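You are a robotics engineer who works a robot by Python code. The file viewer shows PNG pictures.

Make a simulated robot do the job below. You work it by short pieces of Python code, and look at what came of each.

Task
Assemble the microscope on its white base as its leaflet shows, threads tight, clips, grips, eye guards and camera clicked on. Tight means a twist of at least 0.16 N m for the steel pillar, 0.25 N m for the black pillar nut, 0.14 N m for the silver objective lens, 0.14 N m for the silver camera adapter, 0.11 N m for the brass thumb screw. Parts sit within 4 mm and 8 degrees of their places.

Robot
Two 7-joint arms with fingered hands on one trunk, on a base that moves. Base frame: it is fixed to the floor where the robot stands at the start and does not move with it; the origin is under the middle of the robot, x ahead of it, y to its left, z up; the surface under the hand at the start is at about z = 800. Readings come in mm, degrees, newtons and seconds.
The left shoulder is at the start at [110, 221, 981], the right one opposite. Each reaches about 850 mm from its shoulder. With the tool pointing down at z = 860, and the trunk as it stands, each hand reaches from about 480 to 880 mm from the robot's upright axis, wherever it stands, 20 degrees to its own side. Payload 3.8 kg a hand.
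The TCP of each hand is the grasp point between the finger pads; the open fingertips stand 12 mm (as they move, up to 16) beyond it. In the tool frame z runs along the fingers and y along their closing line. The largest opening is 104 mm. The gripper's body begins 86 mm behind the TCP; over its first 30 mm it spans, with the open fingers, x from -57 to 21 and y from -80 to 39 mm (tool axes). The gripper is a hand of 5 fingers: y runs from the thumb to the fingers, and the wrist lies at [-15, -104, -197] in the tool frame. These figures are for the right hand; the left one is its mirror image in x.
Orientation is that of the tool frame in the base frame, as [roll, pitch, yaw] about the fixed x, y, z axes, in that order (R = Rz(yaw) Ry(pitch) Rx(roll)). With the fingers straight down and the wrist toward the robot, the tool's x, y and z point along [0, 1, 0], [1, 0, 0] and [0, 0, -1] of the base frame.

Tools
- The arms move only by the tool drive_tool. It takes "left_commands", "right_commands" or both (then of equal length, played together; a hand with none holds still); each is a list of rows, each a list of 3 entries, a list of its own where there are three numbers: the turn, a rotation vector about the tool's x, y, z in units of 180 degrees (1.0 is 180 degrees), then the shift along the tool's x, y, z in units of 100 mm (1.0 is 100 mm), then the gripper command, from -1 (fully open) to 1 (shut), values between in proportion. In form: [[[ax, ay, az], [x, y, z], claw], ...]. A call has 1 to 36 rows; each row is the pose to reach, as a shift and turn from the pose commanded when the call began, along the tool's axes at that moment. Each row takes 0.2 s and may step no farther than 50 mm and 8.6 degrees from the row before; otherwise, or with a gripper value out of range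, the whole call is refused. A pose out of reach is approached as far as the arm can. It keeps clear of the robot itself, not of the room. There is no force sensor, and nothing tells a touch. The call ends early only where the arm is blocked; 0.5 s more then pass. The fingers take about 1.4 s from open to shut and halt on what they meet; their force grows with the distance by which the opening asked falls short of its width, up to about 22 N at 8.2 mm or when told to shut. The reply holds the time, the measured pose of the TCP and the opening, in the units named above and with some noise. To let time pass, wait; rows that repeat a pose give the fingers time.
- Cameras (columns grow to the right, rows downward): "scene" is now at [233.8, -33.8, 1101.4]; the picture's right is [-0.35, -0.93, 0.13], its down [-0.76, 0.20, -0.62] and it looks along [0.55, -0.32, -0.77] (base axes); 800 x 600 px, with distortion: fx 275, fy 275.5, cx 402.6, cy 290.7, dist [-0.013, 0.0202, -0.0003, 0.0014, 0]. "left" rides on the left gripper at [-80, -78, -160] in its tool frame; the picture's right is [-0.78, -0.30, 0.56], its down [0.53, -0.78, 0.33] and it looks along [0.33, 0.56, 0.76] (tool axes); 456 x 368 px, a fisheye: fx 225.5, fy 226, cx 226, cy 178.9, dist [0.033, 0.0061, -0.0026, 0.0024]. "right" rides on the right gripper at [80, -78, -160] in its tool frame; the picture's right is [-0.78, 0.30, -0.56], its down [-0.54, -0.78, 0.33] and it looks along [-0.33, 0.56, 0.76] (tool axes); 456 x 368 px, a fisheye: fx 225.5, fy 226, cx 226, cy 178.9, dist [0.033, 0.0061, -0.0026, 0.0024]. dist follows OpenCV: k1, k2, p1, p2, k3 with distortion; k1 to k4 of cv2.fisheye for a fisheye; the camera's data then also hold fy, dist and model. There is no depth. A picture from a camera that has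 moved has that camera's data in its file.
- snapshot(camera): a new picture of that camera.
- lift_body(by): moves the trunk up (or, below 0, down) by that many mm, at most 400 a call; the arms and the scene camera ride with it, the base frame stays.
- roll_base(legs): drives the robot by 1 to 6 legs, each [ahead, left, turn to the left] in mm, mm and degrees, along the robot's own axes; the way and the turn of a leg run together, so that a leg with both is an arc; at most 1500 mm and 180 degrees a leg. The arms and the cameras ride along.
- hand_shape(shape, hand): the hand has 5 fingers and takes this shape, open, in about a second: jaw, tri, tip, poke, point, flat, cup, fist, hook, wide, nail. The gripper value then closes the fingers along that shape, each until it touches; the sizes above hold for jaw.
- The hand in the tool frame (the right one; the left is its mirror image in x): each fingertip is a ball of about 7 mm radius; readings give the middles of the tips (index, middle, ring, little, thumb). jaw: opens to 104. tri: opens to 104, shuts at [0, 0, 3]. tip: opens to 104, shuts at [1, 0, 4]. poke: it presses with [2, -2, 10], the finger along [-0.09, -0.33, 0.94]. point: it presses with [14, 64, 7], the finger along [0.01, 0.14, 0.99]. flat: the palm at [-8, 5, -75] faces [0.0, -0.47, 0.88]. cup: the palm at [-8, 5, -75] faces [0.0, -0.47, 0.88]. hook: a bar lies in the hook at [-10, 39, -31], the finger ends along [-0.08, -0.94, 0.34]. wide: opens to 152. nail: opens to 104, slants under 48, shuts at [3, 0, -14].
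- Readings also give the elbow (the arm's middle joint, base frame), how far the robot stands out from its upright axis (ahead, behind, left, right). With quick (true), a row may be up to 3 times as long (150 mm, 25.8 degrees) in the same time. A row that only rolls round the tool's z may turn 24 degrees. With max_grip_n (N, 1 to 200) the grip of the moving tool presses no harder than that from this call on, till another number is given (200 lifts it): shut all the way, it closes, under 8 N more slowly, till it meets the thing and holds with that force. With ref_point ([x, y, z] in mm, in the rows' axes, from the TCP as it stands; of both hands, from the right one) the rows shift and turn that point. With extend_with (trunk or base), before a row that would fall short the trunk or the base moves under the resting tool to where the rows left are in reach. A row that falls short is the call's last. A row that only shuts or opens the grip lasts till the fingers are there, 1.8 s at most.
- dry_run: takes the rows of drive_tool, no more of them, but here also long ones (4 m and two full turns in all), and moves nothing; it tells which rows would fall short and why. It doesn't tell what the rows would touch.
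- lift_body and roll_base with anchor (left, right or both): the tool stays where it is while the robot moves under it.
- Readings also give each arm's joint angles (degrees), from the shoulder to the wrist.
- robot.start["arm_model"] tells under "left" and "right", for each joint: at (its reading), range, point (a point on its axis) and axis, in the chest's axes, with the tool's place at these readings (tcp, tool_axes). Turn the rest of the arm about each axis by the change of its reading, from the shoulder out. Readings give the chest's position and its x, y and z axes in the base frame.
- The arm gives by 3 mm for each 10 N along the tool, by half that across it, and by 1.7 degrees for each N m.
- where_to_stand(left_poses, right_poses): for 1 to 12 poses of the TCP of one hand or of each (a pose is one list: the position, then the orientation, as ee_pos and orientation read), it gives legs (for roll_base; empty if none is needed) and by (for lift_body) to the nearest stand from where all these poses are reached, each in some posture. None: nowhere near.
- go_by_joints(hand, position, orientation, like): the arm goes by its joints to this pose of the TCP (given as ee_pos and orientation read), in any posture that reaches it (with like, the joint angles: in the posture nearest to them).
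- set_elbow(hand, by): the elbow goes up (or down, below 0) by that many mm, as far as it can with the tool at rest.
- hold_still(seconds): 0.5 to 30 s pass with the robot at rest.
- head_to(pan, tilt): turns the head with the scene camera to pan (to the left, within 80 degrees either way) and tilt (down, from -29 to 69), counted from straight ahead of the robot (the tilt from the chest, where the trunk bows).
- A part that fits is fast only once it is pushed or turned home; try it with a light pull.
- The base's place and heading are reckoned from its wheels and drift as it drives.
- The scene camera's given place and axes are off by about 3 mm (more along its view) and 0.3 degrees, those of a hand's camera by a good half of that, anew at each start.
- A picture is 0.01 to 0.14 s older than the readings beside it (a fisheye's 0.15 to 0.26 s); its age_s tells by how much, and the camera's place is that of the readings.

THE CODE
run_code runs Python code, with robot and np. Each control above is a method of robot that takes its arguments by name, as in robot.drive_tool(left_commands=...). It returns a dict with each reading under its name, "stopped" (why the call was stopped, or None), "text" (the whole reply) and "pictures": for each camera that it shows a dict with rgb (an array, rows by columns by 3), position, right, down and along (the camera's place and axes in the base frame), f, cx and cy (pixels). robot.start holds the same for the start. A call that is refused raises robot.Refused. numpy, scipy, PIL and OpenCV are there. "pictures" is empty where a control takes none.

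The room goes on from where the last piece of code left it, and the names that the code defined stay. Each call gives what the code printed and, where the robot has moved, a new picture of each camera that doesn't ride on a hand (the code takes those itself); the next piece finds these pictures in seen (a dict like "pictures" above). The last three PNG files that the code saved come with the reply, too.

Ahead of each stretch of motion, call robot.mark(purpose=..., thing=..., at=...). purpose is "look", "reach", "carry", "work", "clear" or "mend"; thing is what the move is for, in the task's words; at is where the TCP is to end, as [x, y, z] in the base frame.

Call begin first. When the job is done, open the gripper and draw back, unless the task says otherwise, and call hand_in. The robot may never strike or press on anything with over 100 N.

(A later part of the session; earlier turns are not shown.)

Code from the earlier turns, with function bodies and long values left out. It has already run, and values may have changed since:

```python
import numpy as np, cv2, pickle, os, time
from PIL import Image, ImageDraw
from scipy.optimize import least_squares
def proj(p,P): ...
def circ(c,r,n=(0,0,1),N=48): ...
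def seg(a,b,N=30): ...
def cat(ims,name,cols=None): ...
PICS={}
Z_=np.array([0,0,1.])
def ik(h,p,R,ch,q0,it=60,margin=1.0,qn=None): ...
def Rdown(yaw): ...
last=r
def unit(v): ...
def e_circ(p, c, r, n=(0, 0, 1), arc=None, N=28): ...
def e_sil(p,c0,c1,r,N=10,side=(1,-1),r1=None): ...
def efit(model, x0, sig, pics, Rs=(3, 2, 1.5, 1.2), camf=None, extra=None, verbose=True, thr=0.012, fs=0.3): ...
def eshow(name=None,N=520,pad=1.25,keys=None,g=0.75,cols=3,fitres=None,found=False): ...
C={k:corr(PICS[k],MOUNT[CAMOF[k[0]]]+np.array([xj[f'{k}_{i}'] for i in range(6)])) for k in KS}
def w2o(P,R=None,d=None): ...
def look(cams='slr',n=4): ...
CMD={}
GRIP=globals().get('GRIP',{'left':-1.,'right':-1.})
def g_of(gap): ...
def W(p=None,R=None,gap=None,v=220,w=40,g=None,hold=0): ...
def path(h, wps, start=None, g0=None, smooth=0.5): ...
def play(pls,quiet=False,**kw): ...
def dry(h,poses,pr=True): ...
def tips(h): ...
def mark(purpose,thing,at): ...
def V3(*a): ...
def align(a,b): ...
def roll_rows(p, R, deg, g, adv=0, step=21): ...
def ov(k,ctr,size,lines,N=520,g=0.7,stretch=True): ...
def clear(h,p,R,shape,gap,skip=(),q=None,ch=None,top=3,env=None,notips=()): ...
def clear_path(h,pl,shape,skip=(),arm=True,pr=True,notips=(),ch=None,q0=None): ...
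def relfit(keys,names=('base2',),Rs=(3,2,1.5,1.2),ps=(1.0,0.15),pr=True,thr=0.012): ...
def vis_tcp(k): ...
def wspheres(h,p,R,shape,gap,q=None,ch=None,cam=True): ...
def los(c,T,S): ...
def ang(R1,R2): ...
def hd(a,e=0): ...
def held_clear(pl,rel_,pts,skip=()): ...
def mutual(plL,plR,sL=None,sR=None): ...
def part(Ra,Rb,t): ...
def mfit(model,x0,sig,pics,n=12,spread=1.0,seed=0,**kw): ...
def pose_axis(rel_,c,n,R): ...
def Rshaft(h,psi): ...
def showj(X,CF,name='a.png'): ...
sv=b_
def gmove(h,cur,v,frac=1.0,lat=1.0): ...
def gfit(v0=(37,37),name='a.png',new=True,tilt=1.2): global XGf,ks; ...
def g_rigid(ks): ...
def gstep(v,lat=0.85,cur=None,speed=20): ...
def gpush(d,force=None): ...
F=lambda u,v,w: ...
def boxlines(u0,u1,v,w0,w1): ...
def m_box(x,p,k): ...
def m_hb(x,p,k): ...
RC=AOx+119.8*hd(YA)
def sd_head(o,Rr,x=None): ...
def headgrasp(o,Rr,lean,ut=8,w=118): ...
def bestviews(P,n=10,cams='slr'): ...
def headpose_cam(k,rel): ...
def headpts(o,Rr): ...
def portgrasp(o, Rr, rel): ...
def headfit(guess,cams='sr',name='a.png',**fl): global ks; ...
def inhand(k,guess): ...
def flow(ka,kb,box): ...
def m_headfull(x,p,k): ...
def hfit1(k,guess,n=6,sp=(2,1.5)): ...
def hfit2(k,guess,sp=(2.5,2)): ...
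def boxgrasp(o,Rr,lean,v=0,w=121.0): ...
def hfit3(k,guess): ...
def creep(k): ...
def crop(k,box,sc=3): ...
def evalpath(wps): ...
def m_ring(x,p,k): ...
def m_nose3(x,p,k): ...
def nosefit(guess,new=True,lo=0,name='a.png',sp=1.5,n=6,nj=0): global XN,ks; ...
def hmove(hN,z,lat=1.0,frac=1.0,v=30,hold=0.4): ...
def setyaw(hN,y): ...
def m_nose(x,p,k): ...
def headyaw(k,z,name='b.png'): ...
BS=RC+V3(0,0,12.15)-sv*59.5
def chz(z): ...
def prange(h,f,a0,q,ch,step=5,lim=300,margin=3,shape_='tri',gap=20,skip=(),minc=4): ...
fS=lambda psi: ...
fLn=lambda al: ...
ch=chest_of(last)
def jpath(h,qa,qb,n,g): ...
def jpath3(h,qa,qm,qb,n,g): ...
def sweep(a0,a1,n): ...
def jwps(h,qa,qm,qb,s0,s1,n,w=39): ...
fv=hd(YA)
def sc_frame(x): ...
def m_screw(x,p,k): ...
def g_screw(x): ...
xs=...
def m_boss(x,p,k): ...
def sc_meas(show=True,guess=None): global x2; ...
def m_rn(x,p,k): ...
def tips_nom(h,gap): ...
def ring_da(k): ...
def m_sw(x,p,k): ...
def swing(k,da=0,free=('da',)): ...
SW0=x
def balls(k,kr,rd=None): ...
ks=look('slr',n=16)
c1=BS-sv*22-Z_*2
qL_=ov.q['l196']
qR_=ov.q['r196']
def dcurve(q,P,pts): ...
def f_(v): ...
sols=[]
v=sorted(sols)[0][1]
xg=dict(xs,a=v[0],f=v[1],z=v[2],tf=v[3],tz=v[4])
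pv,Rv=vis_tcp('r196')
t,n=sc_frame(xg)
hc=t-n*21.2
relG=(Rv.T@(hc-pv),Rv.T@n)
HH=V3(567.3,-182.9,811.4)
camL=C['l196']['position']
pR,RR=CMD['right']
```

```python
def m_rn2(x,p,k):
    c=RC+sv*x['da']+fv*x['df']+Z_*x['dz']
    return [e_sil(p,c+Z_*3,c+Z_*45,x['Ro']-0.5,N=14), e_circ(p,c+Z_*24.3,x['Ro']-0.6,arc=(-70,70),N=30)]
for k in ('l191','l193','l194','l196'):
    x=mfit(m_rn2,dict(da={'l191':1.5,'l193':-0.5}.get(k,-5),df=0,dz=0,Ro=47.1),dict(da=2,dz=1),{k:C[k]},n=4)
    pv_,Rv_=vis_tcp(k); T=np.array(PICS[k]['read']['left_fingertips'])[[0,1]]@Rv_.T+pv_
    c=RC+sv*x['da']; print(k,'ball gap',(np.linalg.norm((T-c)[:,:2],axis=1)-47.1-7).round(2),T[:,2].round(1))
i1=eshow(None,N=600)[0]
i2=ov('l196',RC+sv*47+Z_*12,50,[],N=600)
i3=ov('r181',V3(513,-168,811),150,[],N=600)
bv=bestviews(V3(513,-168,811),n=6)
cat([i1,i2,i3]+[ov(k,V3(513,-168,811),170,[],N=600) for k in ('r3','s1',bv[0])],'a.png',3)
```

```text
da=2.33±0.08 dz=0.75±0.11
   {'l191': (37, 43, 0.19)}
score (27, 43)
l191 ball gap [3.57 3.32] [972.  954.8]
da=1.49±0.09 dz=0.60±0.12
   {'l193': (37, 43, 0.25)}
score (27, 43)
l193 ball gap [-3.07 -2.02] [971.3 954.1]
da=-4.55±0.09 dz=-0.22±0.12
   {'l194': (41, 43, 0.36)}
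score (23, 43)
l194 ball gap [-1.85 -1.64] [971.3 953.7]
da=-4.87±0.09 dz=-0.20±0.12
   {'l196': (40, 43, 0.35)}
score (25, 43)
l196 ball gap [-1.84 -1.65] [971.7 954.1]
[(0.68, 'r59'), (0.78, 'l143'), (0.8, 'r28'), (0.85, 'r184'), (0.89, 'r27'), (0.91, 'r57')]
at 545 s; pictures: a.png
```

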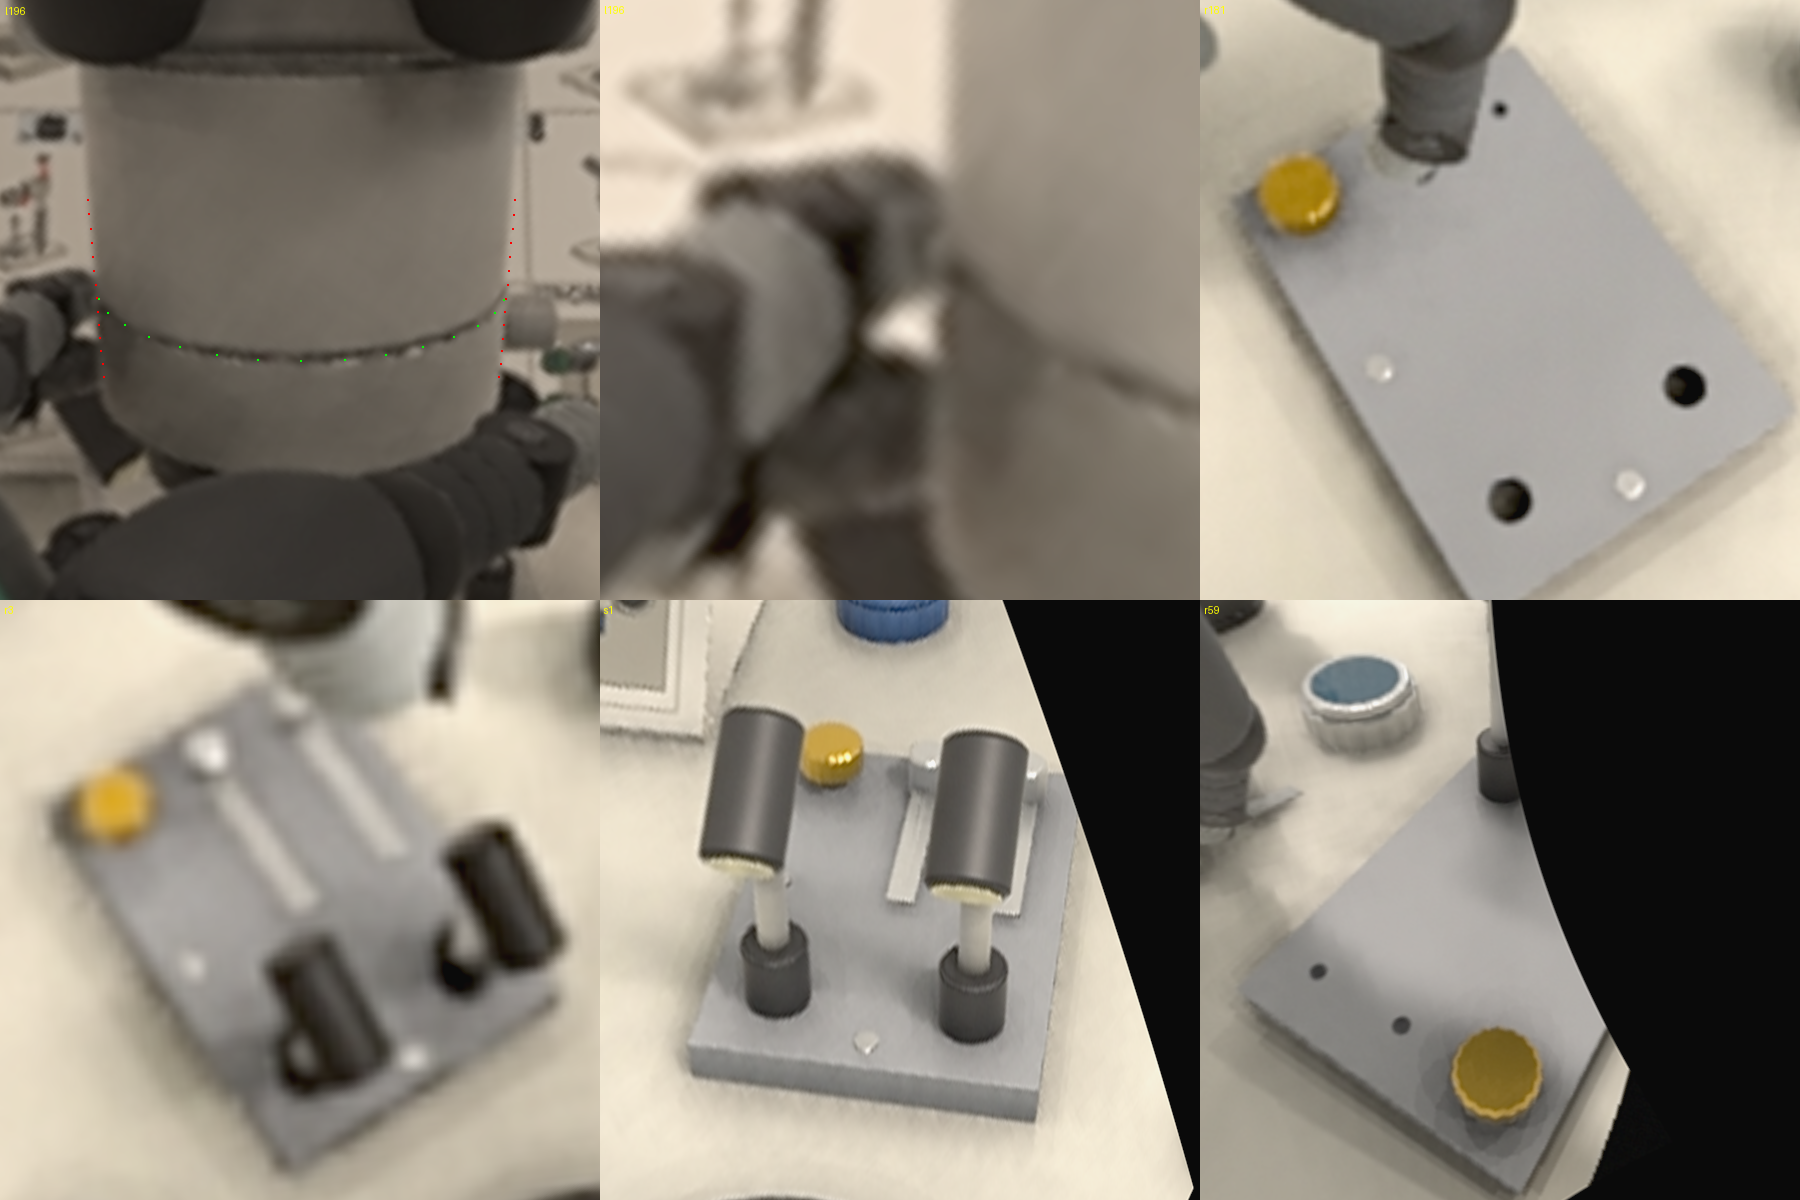

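```python
pR,RR=CMD['right']
rows=roll_rows(pR,RR,170,g_of(5),0,step=22); rows+=rows[-1:]*3
clear_path('right',rows,'tri'); mutual([(*CMD['left'],GRIP['left'])],rows); dry('right',[r[:2] for r in rows])
play({'right':rows})
ks=look('slr',n=8); print(ks,tips('left')[[0,1,4]],tips('right')[[0,1,4]],last['left_finger_gap'])
relfit(ks[1:],names=('base2','sleeve','lampL','lampR'))
print(swing(ks[0],-5)['da']-SW0['da'])
cat([ov(k,BS-sv*22,55,[],N=600,g=0.8) for k in ks],'a.png',3)
```

```text
right clear [(21.7, 'tboss', 'tipM', 0), (26.3, 'arm', 'tipM', 0), (35.5, 'head', 'tipI', 0), (43.6, 'riser', 'wrist', 0), (51.5, 'lampR', 'middle', 3)] ik 0.1 rows 13
mutual (36.0, 9, (np.int64(21), np.int64(32)))
right dry: every row is in reach
r t 548.1 p [588.09  55.46 964.99] z [0.719, 0.695, -0.01] yaw 134.8 err [-1.89 -0.44  1.05] [0.24 0.17 0.11] gap 6.9 q [13, 12, -44, 88, 76, -71, 142] elb [155, -96, 1094]
['s197', 'l197', 'r197'] [[ -8.8  56.6   3.5]
 [  8.4  57.4   4.4]
 [  0.  -58.2   1.8]] [[  7.7   6.2   3. ]
 [ -7.7  10.7   3.8]
 [  1.2 -10.6   2.3]] 96.1
l197 [-0.15  1.22 -1.81 -0.18  0.   -0.06] n 88 / 258 med 0.24
r197 [-1.47 -0.79 -0.66 -0.14  0.08 -0.32] n 200 / 258 med 0.2
-5.481085440643412
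at 548 s; pictures: scene, a.png
```

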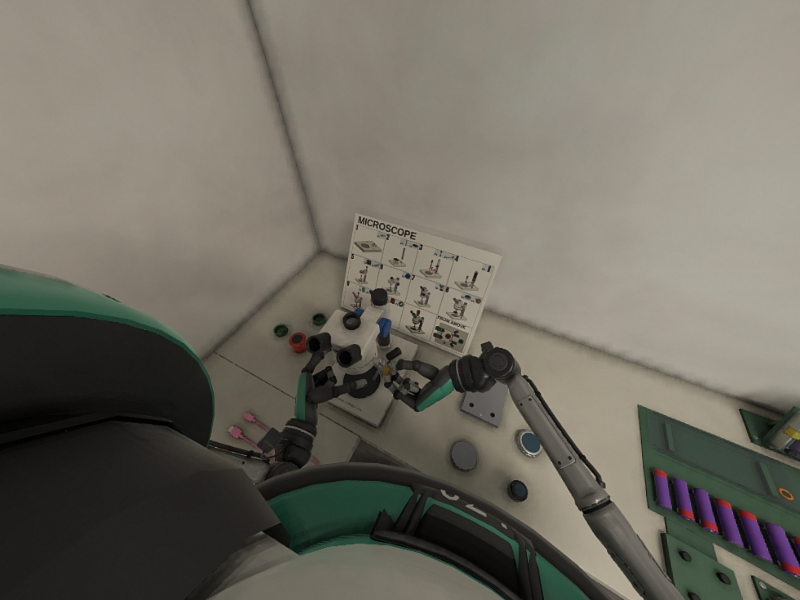

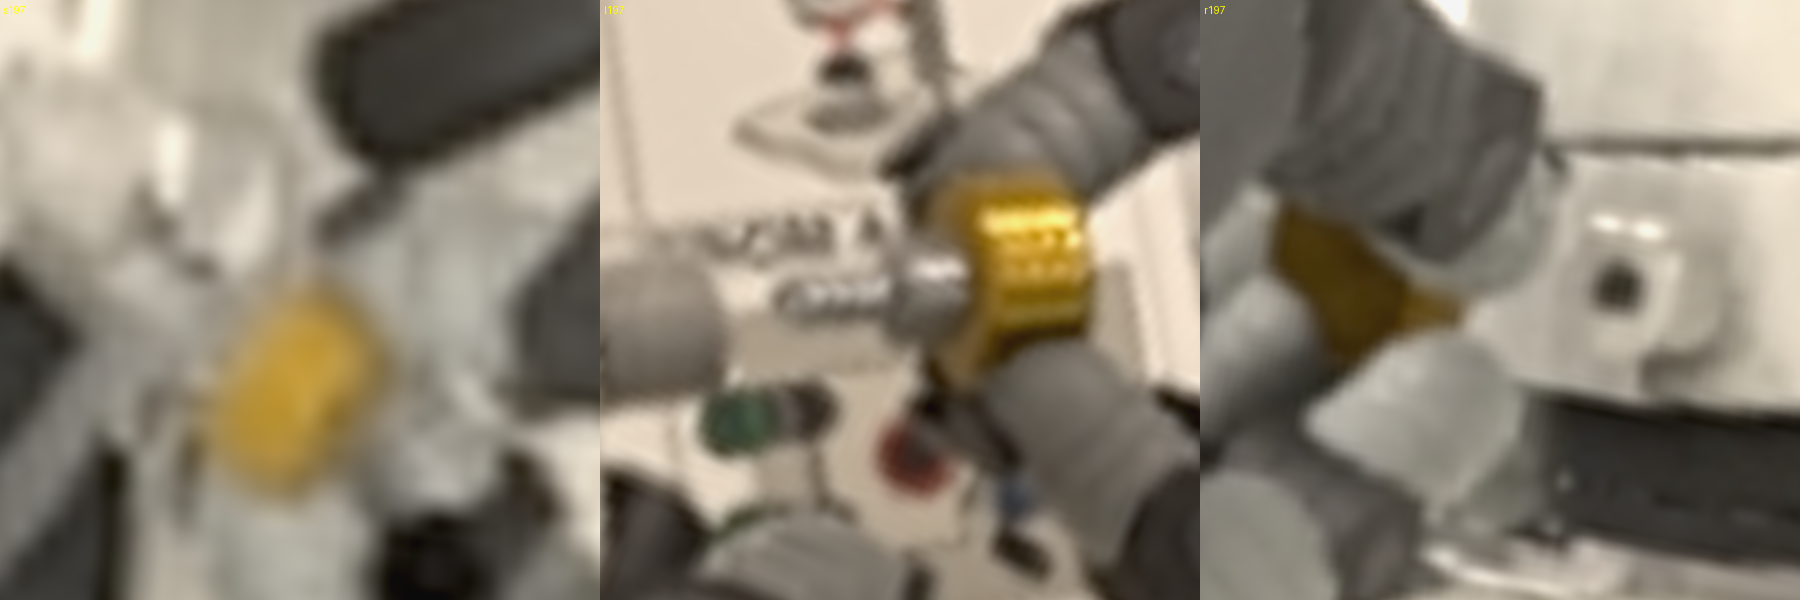

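```python
def m_screwL(x,p,k):
    t,n=sc_frame(x); E=[]
    u=t-n*x['Ls']; hb=t-n*(x['Ls']+x['Lc']); ht=hb-n*x['Lh']
    a0=x.get('a0',1.0)
    if k[0]=='l':
        if a0<x['Ls']-2: E.append(e_sil(p,t-n*a0,u+n*1.8,x['rs'],N=7))
        if a0<=1: E.append(e_circ(p,t,x['rs'],n,arc=(130,230),N=6))
        E.append(e_circ(p,ht,x['rh'],n,arc=x.get('lt',(-20,60)),N=20))
        E.append(e_sil(p,hb-n*1,ht+n*2,x['rh'],N=6,side=x.get('hs',(1,))))
        E.append(e_circ(p,hb,x['rh'],n,arc=x.get('lb',(-30,70)),N=20))
    if k[0]=='s':
        E.append(e_circ(p,hb,x['rh'],n,arc=(-60,60),N=16)); E.append(e_circ(p,ht,x['rh'],n,arc=(-60,60),N=16))
    return E
def pred_screw(kr,rel):
    pv,Rv=vis_tcp(kr); hc=pv+Rv@rel[0]; n=Rv@rel[1]; t=hc+n*21.2
    return dict(xs,a=(t-BS)@sv,f=(t-BS)@fv,z=(t-BS)[2],tf=np.degrees(np.arctan2(n@fv,n@sv)),tz=np.degrees(np.arctan2(n[2],n@sv)))
xg=pred_screw('r197',relG); print({k:round(xg[k],1) for k in ('a','f','z','tf','tz')})
i0=[ov(k,BS-sv*22,55,g_screw(xg),N=500,g=0.8) for k in ks]
pR,RR=CMD['right']
play({'right':[(pR,RR,g_of(9.5))]*4})
ks=look('slr',n=8); print(ks,tips('right')[[0,1,4]])
relfit(ks[1:],names=('base2','sleeve','lampL','lampR')); swing(ks[0],-5)
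cat(i0+[ov(k,BS-sv*22,55,g_screw(xg),N=500,g=0.8) for k in ks],'a.png',3)
```

```text
{'a': np.float64(-9.4), 'f': np.float64(6.6), 'z': np.float64(4.5), 'tf': np.float64(-4.3), 'tz': np.float64(0.6)}
r t 549.4 p [587.99  55.46 964.69] z [0.718, 0.696, -0.01] yaw 134.9 err [-1.99 -0.44  0.75] [0.17 0.1  0.21] gap 10.1 q [13, 12, -44, 88, 76, -71, 142] elb [155, -96, 1094]
['s198', 'l198', 'r198'] [[  8.    7.    2.8]
 [ -8.2  13.    3.7]
 [  1.6 -11.9   1.6]]
l198 [ 0.06  1.29 -1.61 -0.16 -0.01 -0.03] n 93 / 258 med 0.27
r198 [-1.78 -1.14 -1.43 -0.19  0.11 -0.19] n 198 / 258 med 0.21
at 550 s; pictures: scene, a.png
```

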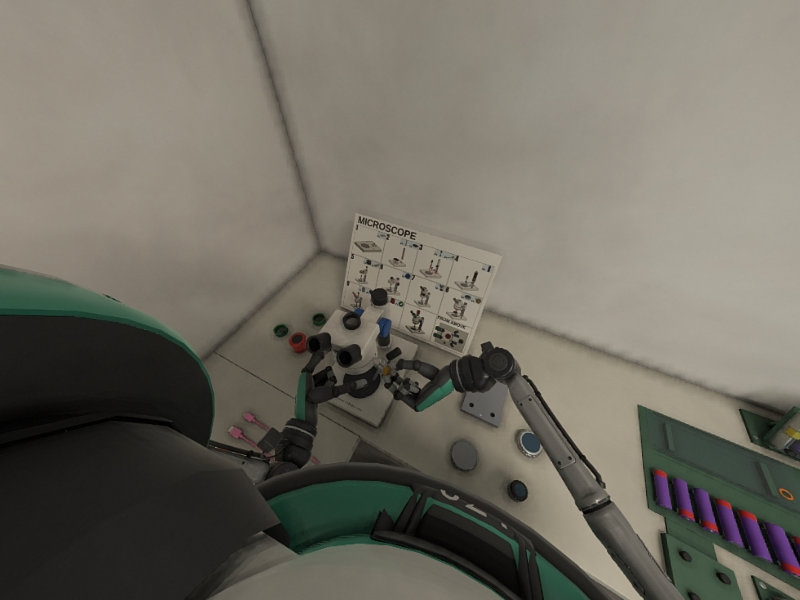

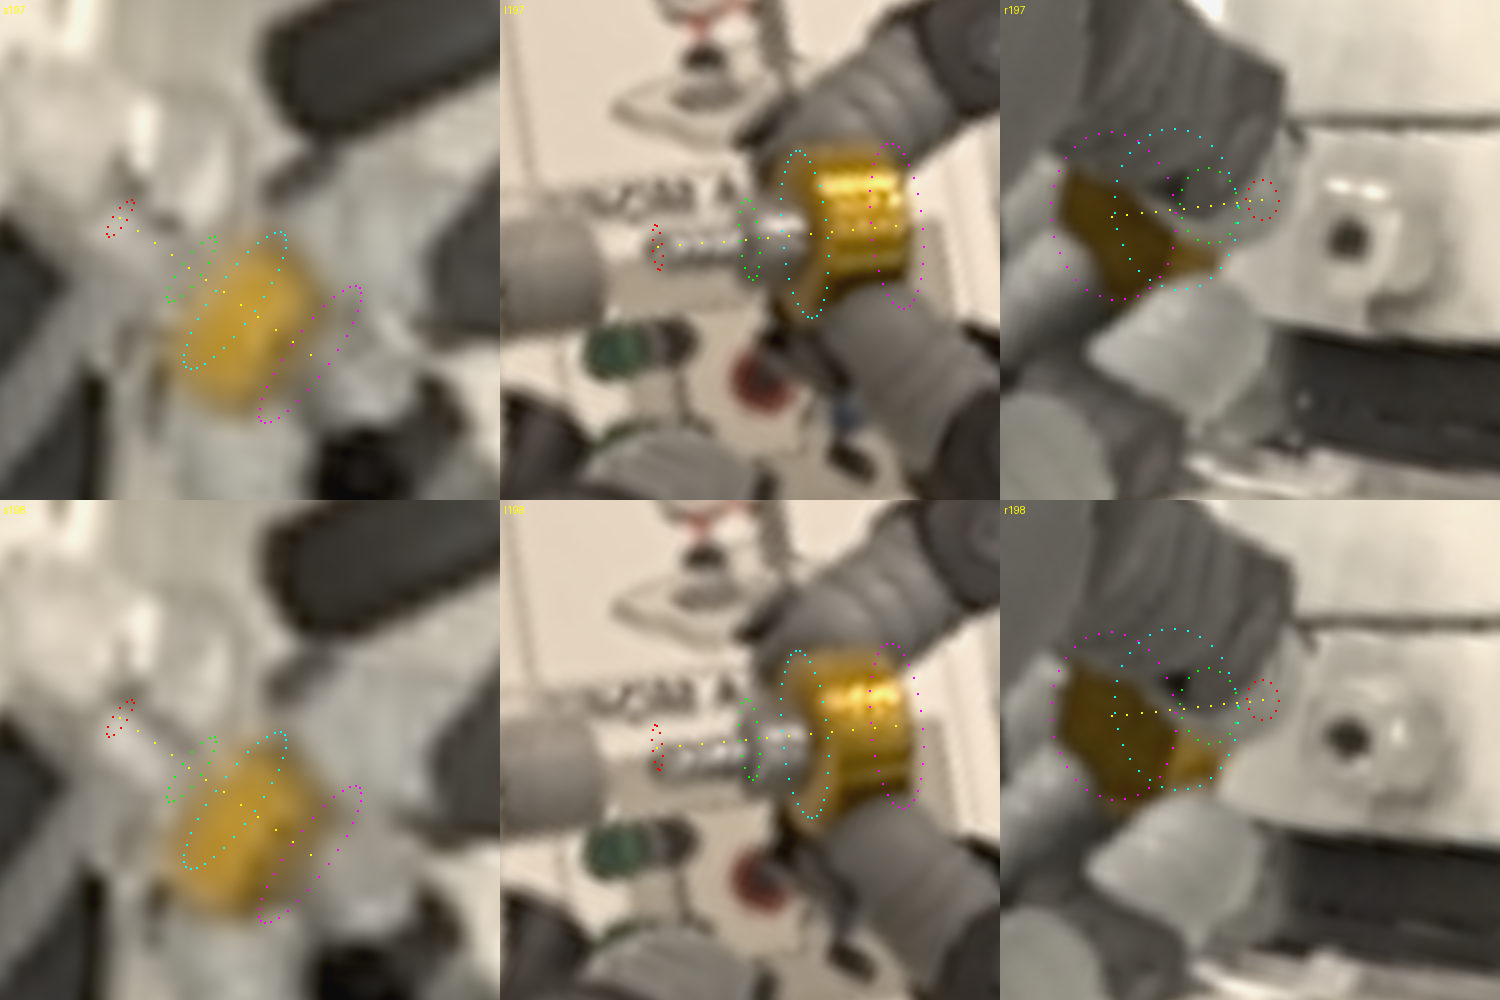

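```python
play({'right':[(pR,RR,g_of(6))]*4})
ks=look('slr',n=10); print(ks,tips('right')[[0,1,4]])
relfit(ks[1:],names=('base2','sleeve','lampL','lampR')); print(swing(ks[0],-5)['da']-SW0['da'])
xg=pred_screw(ks[2],relG)
x3=mfit(m_screwL,dict(xg,lt=(-35,45),lb=(-35,60),hs=(1,)),dict(a=1,f=1,z=1.5,tf=3,tz=3),{k:C[k] for k in ks[1:2]},n=8,spread=0.6)
ims=eshow(None,N=600,pad=1.7)
def m_boss2(x,p,k):
    b=BS+sv*x['ba']+fv*x['bf']+Z_*x['bz']; E=[]
    if k[0]=='l':
        E.append(e_sil(p,b+sv*1,b+sv*8,6.94,N=8))
        E.append(e_circ(p,b,6.94,sv,arc=(-65,65),N=20))
    else:
        E.append(e_circ(p,b,2.46,sv,N=16))
    return E
xb2=efit(m_boss2,dict(ba=-6.2,bf=-1.5,bz=0.5),dict(ba=1,bf=1,bz=1),{k:C[k] for k in ks[1:]})
ims+=eshow(None,N=600,pad=2.0)
B1=BS+sv*xb2['ba']+fv*xb2['bf']+Z_*xb2['bz']
ims+=[ov(k,BS-sv*20,50,g_screw(x3)+[circ(B1,7,sv,30),circ(B1,2.5,sv,12)],N=600,g=0.9) for k in (ks[0],ks[2])]+[ov(ks[0],BS-sv*20,50,[],N=600,g=1.2)]
cat(ims,'a.png',3)
```

```text
r t 550.9 p [587.99  55.56 964.79] z [0.718, 0.696, -0.01] yaw 134.9 err [-1.99 -0.34  0.85] [0.17 0.1  0.21] gap 7.7 q [13, 12, -44, 88, 76, -71, 142] elb [155, -96, 1094]
['s199', 'l199', 'r199'] [[  8.    7.    2.8]
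 [ -9.4  11.4   3.7]
 [  0.9 -11.2   2.5]]
l199 [ 0.01  1.39 -1.57 -0.15 -0.01 -0.04] n 84 / 258 med 0.27
r199 [-1.77 -1.26 -1.31 -0.2   0.1  -0.24] n 204 / 258 med 0.19
-5.600053186783618
a=-8.80±0.35 f=4.77±0.84 z=4.02±0.38 tf=0.93±1.71 tz=1.19±1.20
   {'l199': (41, 43, 0.29)}
score (32, 43)
ba=-3.98±0.14 bf=-1.71±0.17 bz=-0.20±0.10
   {'l199': (24, 26, 0.22), 'r199': (16, 16, 0.24)}
at 551 s; pictures: scene, a.png
```

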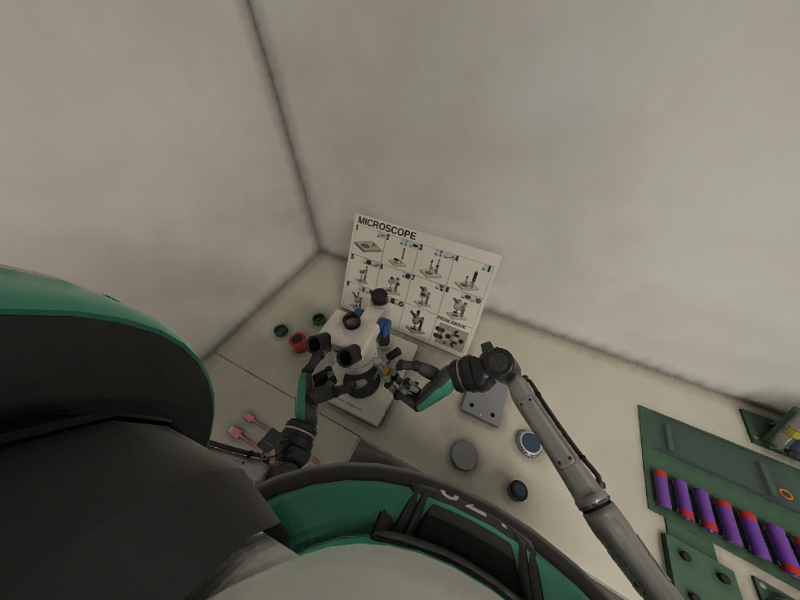

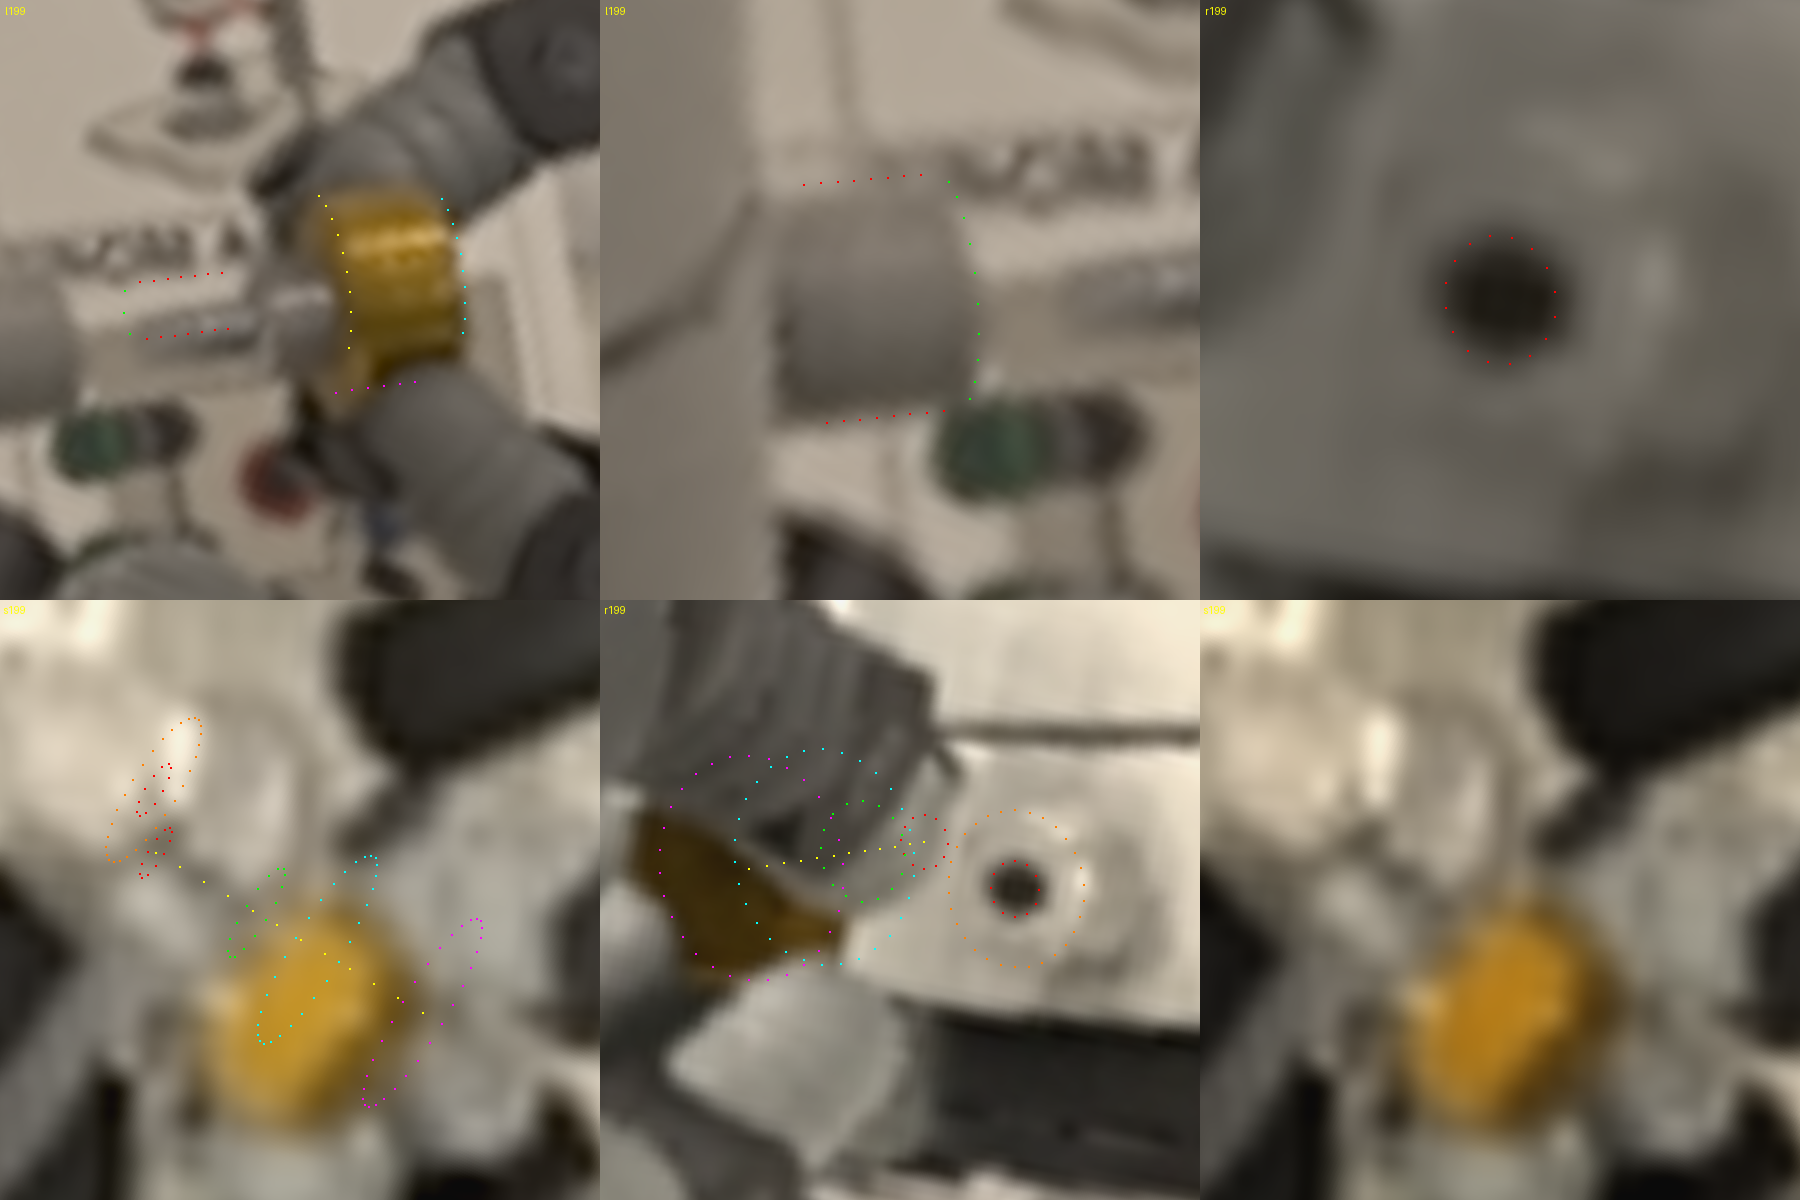

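```python
c1=BS-sv*20+fv*4+Z_*2
def grid(im,step=50):
    im=im.copy(); d=ImageDraw.Draw(im)
    for x in range(0,im.width,step):
        for y in range(0,im.height,step):
            d.point([(x,y),(x+1,y),(x,y+1),(x+1,y+1)],fill=(0,255,255))
        if x%100==0: d.text((x+2,14),str(x),fill=(255,0,0)); d.text((2,x+2),str(x),fill=(255,0,0))
    return im
cat([grid(ov(k,c1,46,[],N=800,g=0.9)) for k in ('l199','r199')],'a.png')
```

```text
at 551 s; pictures: a.png
```

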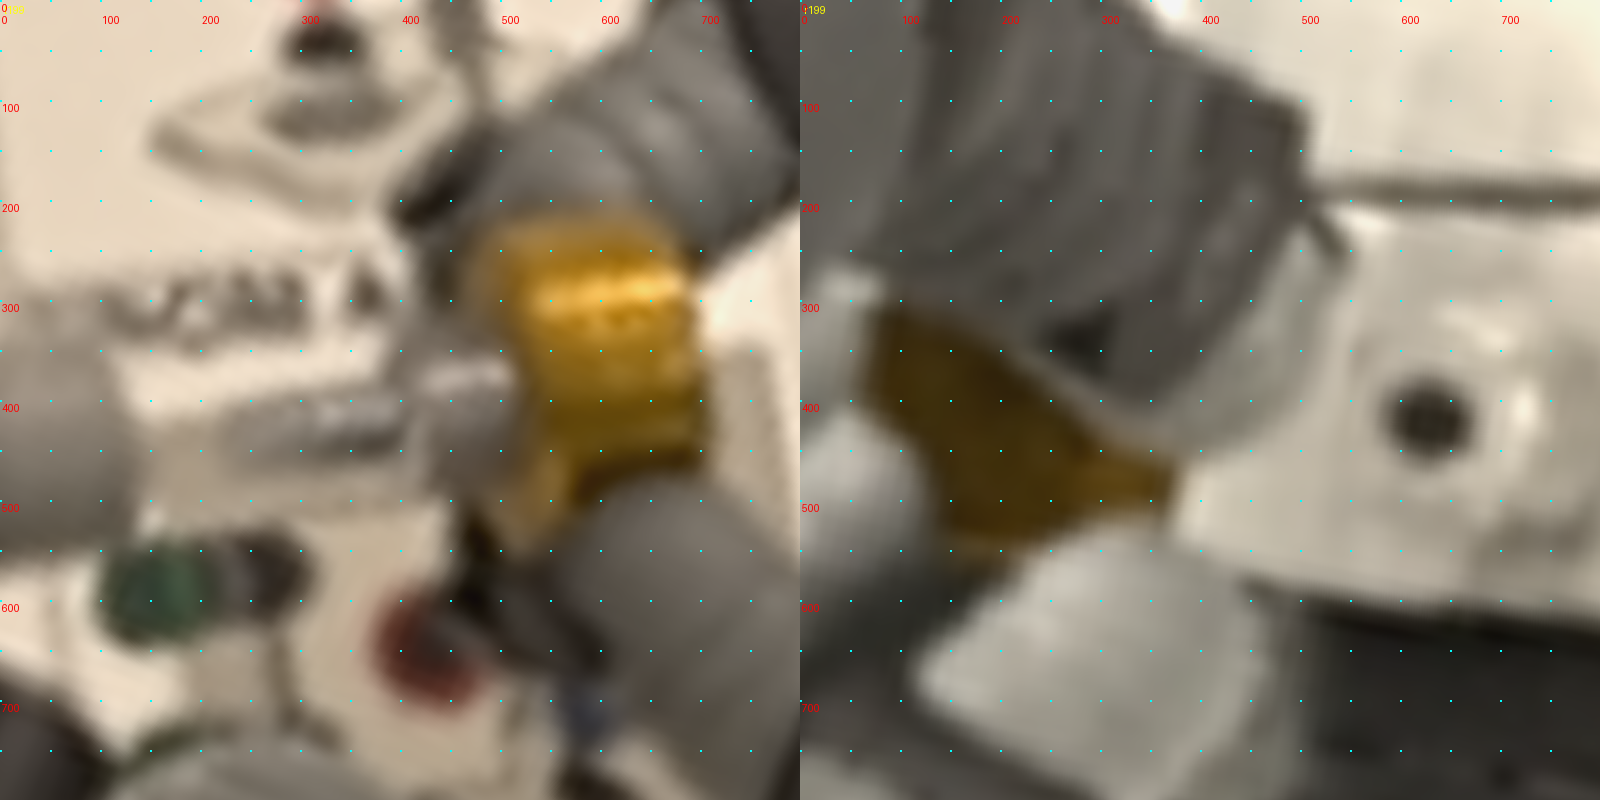

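```python
qL_=ov.q['l199']; qR_=ov.q['r199']
def silp(q,c0,c1,r,side): return e_sil(q,c0,c1,r,N=150,side=(side,))[0]
def both(q,c0,c1,r): return np.vstack([silp(q,c0,c1,r,1),silp(q,c0,c1,r,-1)])
def parts(t,n):
    u=t-n*xs['Ls']; hb=t-n*(xs['Ls']+xs['Lc']); ht=hb-n*xs['Lh']; return u,hb,ht
def res199(t,n):
    u,hb,ht=parts(t,n); r=[]
    r+=[1.5*d for d in dcurve(qL_,both(qL_,t,u,2.15),[(250,403),(370,385),(260,474),(380,462)])]
    r+=dcurve(qL_,e_circ(qL_,t,2.15,n,arc=(100,260),N=200)[0],[(222,442)])
    r+=dcurve(qL_,both(qL_,hb,ht,9),[(560,217),(630,212)])
    r+=dcurve(qL_,circ(ht,9,n,600),[(688,270),(702,330),(712,400),(705,460)])
    r+=[0.6*d for d in dcurve(qL_,circ(hb,9,n,600),[(530,300),(540,380),(560,470),(463,250),(520,550)])]
    r+=dcurve(qR_,circ(ht,9,n,600),[(70,330),(65,380),(170,565)])
    r+=dcurve(qR_,circ(hb,9,n,600),[(380,470),(365,515)])
    return np.array(r)/7
def xof(v): return dict(xs,a=v[0],f=v[1],z=v[2],tf=v[3],tz=v[4])
sols=[]
for i in range(8):
    v0=np.array([-9.5,6.5,4,-3,0])+np.random.default_rng(i).normal(size=5)*[0.5,1,0.5,3,3]
    s=least_squares(lambda v:res199(*sc_frame(xof(v))),v0,x_scale=[1,1,1,3,3]); sols.append((round(s.cost,2),s.x.round(1).tolist()))
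print(sorted(sols)[:4]); x3=xof(sorted(sols)[0][1])
cat([ov(k,BS-sv*20,50,g_screw(x3)+[circ(B1,7,sv,30),circ(B1,2.5,sv,12)],N=600,g=0.9) for k in ks],'a.png')
pv,Rv=vis_tcp('r199'); t,n=sc_frame(x3); relG2=(Rv.T@(t-n*21.2-pv),Rv.T@n); print(relG2, pv-CMD['right'][0])
```

```text
[(np.float64(16.82), [-8.8, 6.0, 1.6, -6.3, -4.7]), (np.float64(16.82), [-8.8, 6.1, 1.6, -6.3, -4.7]), (np.float64(16.82), [-8.8, 6.1, 1.6, -6.3, -4.7]), (np.float64(16.83), [-8.8, 6.0, 1.5, -6.4, -4.8])]
(array([-6.94, -0.4 ,  5.  ]), array([ 0.16, -0.02,  0.99])) [-2.16 -0.38 -0.32]
at 551 s; pictures: a.png
```

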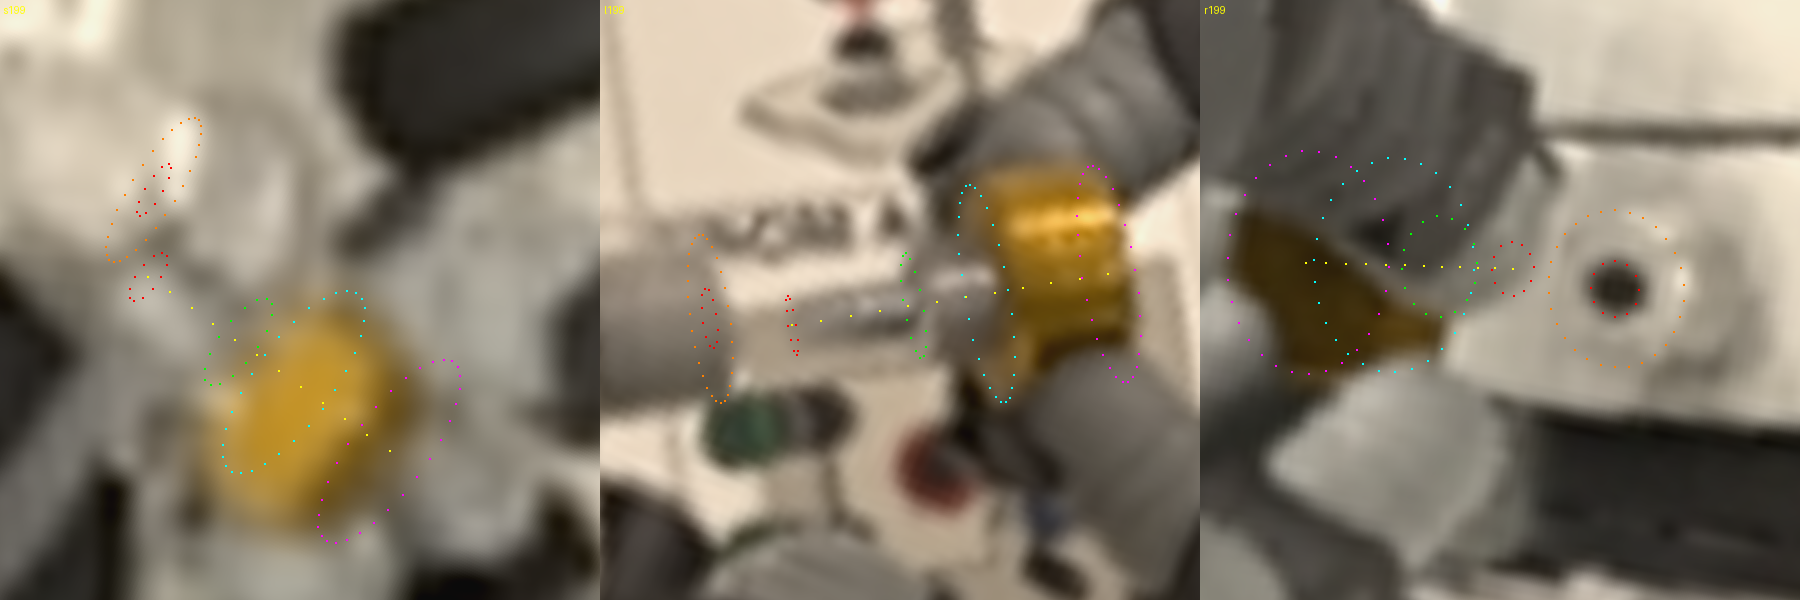

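```python
svn=hd(42.37+2.5)
relG3=(V3(-6.9,-0.5,4.6),unit([0.13,-0.04,0.99]))
eR=V3(-2.0,-0.2,0.7)
p2,R2=pose_axis(relG3,B1-svn*(5.5+21.2)-eR,svn,Rshaft('right',62))
pR,RR=CMD['right']; print(p2-pR,ang(R2,RR))
pl=path('right',[W(p2,R2,w=39,hold=0.5)],smooth=0.3)
held_clear(pl,(relG3[0],align(Z_,relG3[1])),lambda o,R:o+np.outer(np.linspace(0,21.2,6),R[:,2]))
mark('carry','brass thumb screw',p2+svn*8)
play({'right':pl})
ks=look('slr',n=10); print(ks,tips('right')[[0,1,4]])
relfit(ks[1:],names=('base2','sleeve','lampL','lampR')); print(swing(ks[0],-5)['da']-SW0['da'])
xg=pred_screw(ks[2],relG3); print({k:round(xg[k],1) for k in ('a','f','z','tf','tz')})
c1=BS-sv*16
cat([ov(k,c1,46,g_screw(xg)+[circ(B1,7,svn,30),circ(B1,2.5,svn,12)],N=600,g=0.9) for k in ks],'b.png')
cat([grid(ov(k,c1,46,[],N=800,g=0.9)) for k in ks[1:]],'a.png')
```

```text
[ 6.62 -6.88  6.17] 97.46889680963258
held [(7.3, 'tboss', 1), (11.8, 'arm', 1), (23.7, 'head', 0), (57.6, 'gripR', 16)]
r t 554.4 p [595.63  48.4  970.49] z [0.684, 0.717, -0.135] yaw -47.8 err [-0.97 -0.62  0.38] [ 0.09  0.19 -0.01] gap 7.0 q [-1, 20, -54, 102, 9, -18, 110] elb [71, -76, 1095]
['s200', 'l200', 'r200'] [[  7.3   6.3   3.2]
 [ -9.4  11.4   3.7]
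 [  0.7 -11.    2.2]]
l200 [-0.36  1.   -1.84 -0.19  0.05 -0.11] n 84 / 258 med 0.32
r200 [ 0.96 -0.4   0.39  0.08  0.05 -0.16] n 108 / 258 med 0.2
-5.894619845952987
{'a': np.float64(-8.9), 'f': np.float64(-1.7), 'z': np.float64(-0.4), 'tf': np.float64(2.6), 'tz': np.float64(-0.2)}
at 554 s; pictures: scene, b.png, a.png
```

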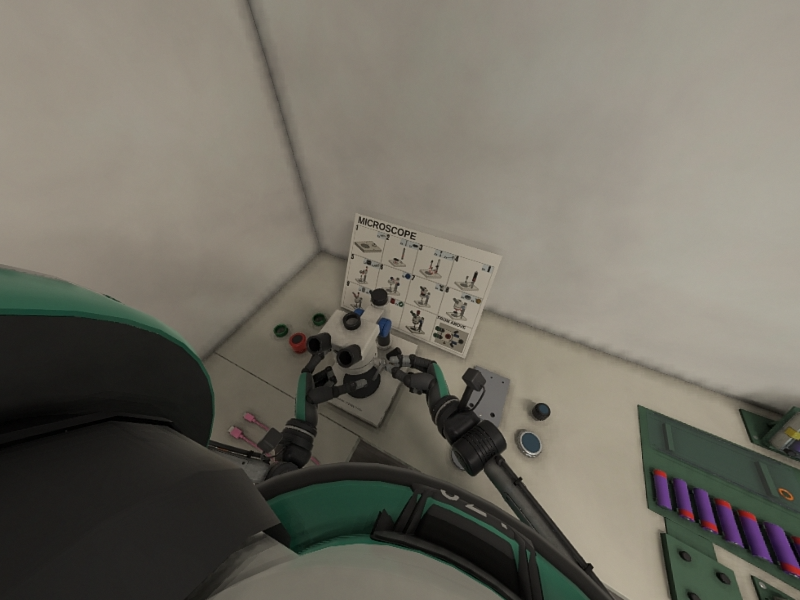

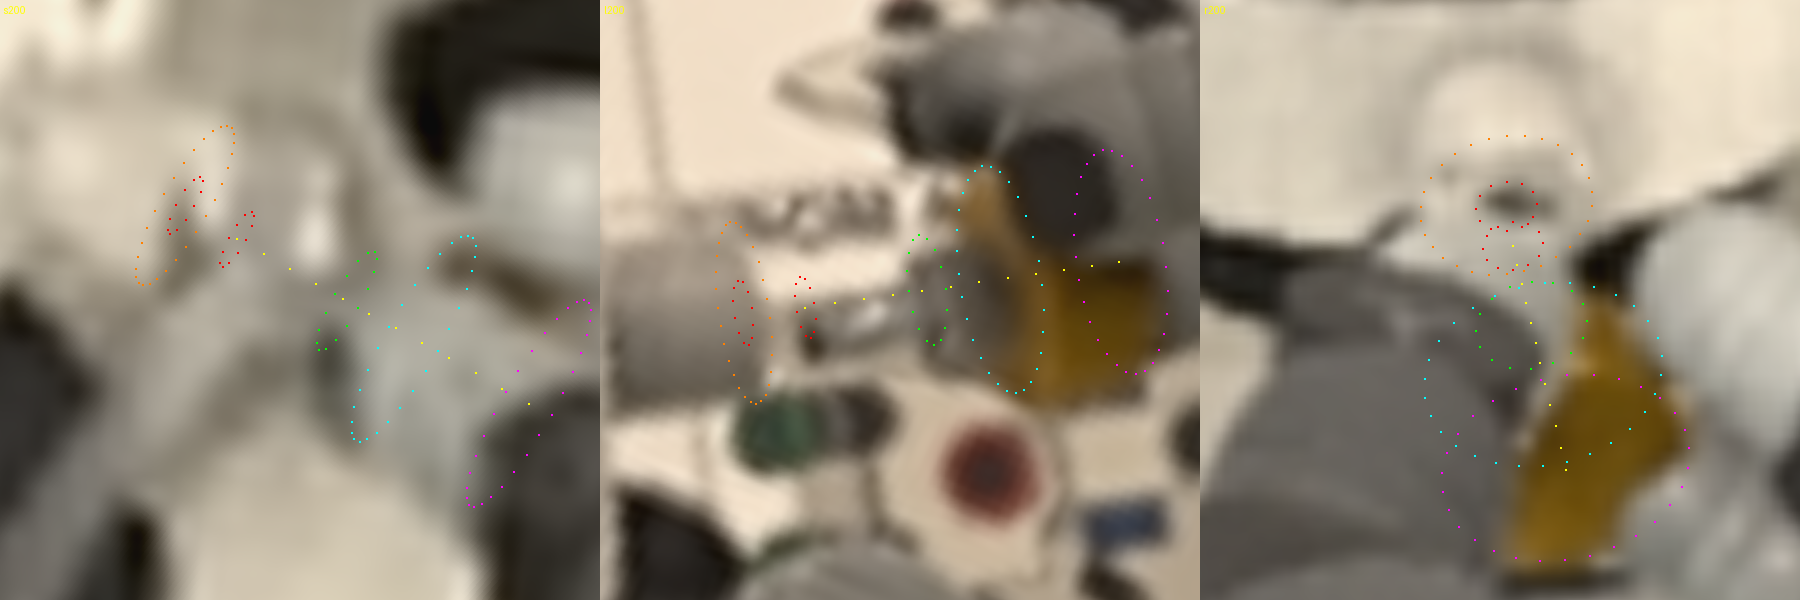

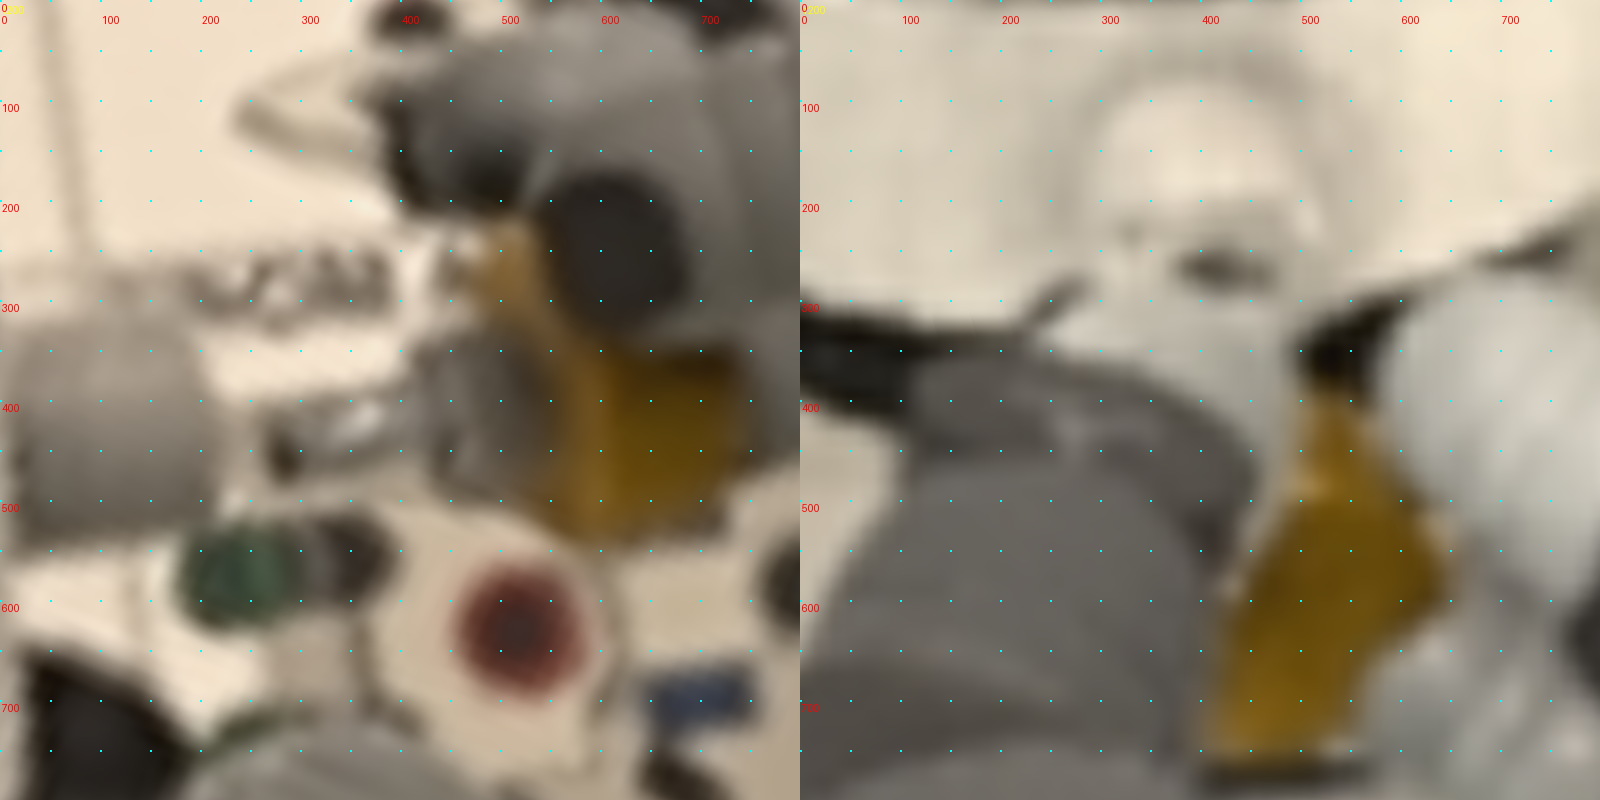

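```python
fvn=hd(132.37+2.5)
pR,RR=CMD['right']
tipc=pR+RR@(relG3[0]+relG3[1]*21.2)
Q=align(unit(svn-Z_*0.04),svn)
p2=tipc+Z_*1.7-fvn*1.1+svn*2.5+Q@(pR-tipc); R2=Q@RR
play({'right':path('right',[W(p2,R2,v=15,hold=0.6)],smooth=0.2)})
ks=look('slr',n=10); print(ks,tips('right')[[0,1,4]])
relfit(ks[1:],names=('base2','sleeve','lampL','lampR')); print(swing(ks[0],-5)['da']-SW0['da'])
relG4=(V3(-7.5,-0.2,4.6),unit([0.10,-0.02,0.99]))
xg=pred_screw(ks[2],relG4); print({k:round(xg[k],1) for k in ('a','f','z','tf','tz')})
c1=BS-sv*14
cat([ov(k,c1,40,g_screw(xg)+[circ(B1,7,svn,30),circ(B1,2.5,svn,12)],N=600,g=0.9) for k in ks],'b.png')
cat([grid(ov(k,c1,40,[],N=800,g=0.9)) for k in ks[1:]],'a.png')
```

```text
r t 555.5 p [597.82  49.52 971.69] z [0.69, 0.718, -0.093] yaw -46.7 err [-1.16 -0.33  0.88] [-0.07 -0.13 -0.19] gap 7.0 q [0, 20, -54, 100, 11, -14, 110] elb [75, -79, 1092]
['s201', 'l201', 'r201'] [[  7.3   6.3   3.2]
 [ -9.4  11.4   3.7]
 [  0.7 -11.    2.2]]
l201 [-0.22  0.99 -1.86 -0.17  0.06 -0.06] n 85 / 258 med 0.3
r201 [ 0.01  0.29 -0.3   0.12  0.02 -0.06] n 110 / 258 med 0.21
-5.82517763547951
{'a': np.float64(-6.2), 'f': np.float64(-3.9), 'z': np.float64(-0.2), 'tf': np.float64(2.2), 'tz': np.float64(0.2)}
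at 556 s; pictures: scene, b.png, a.png
```

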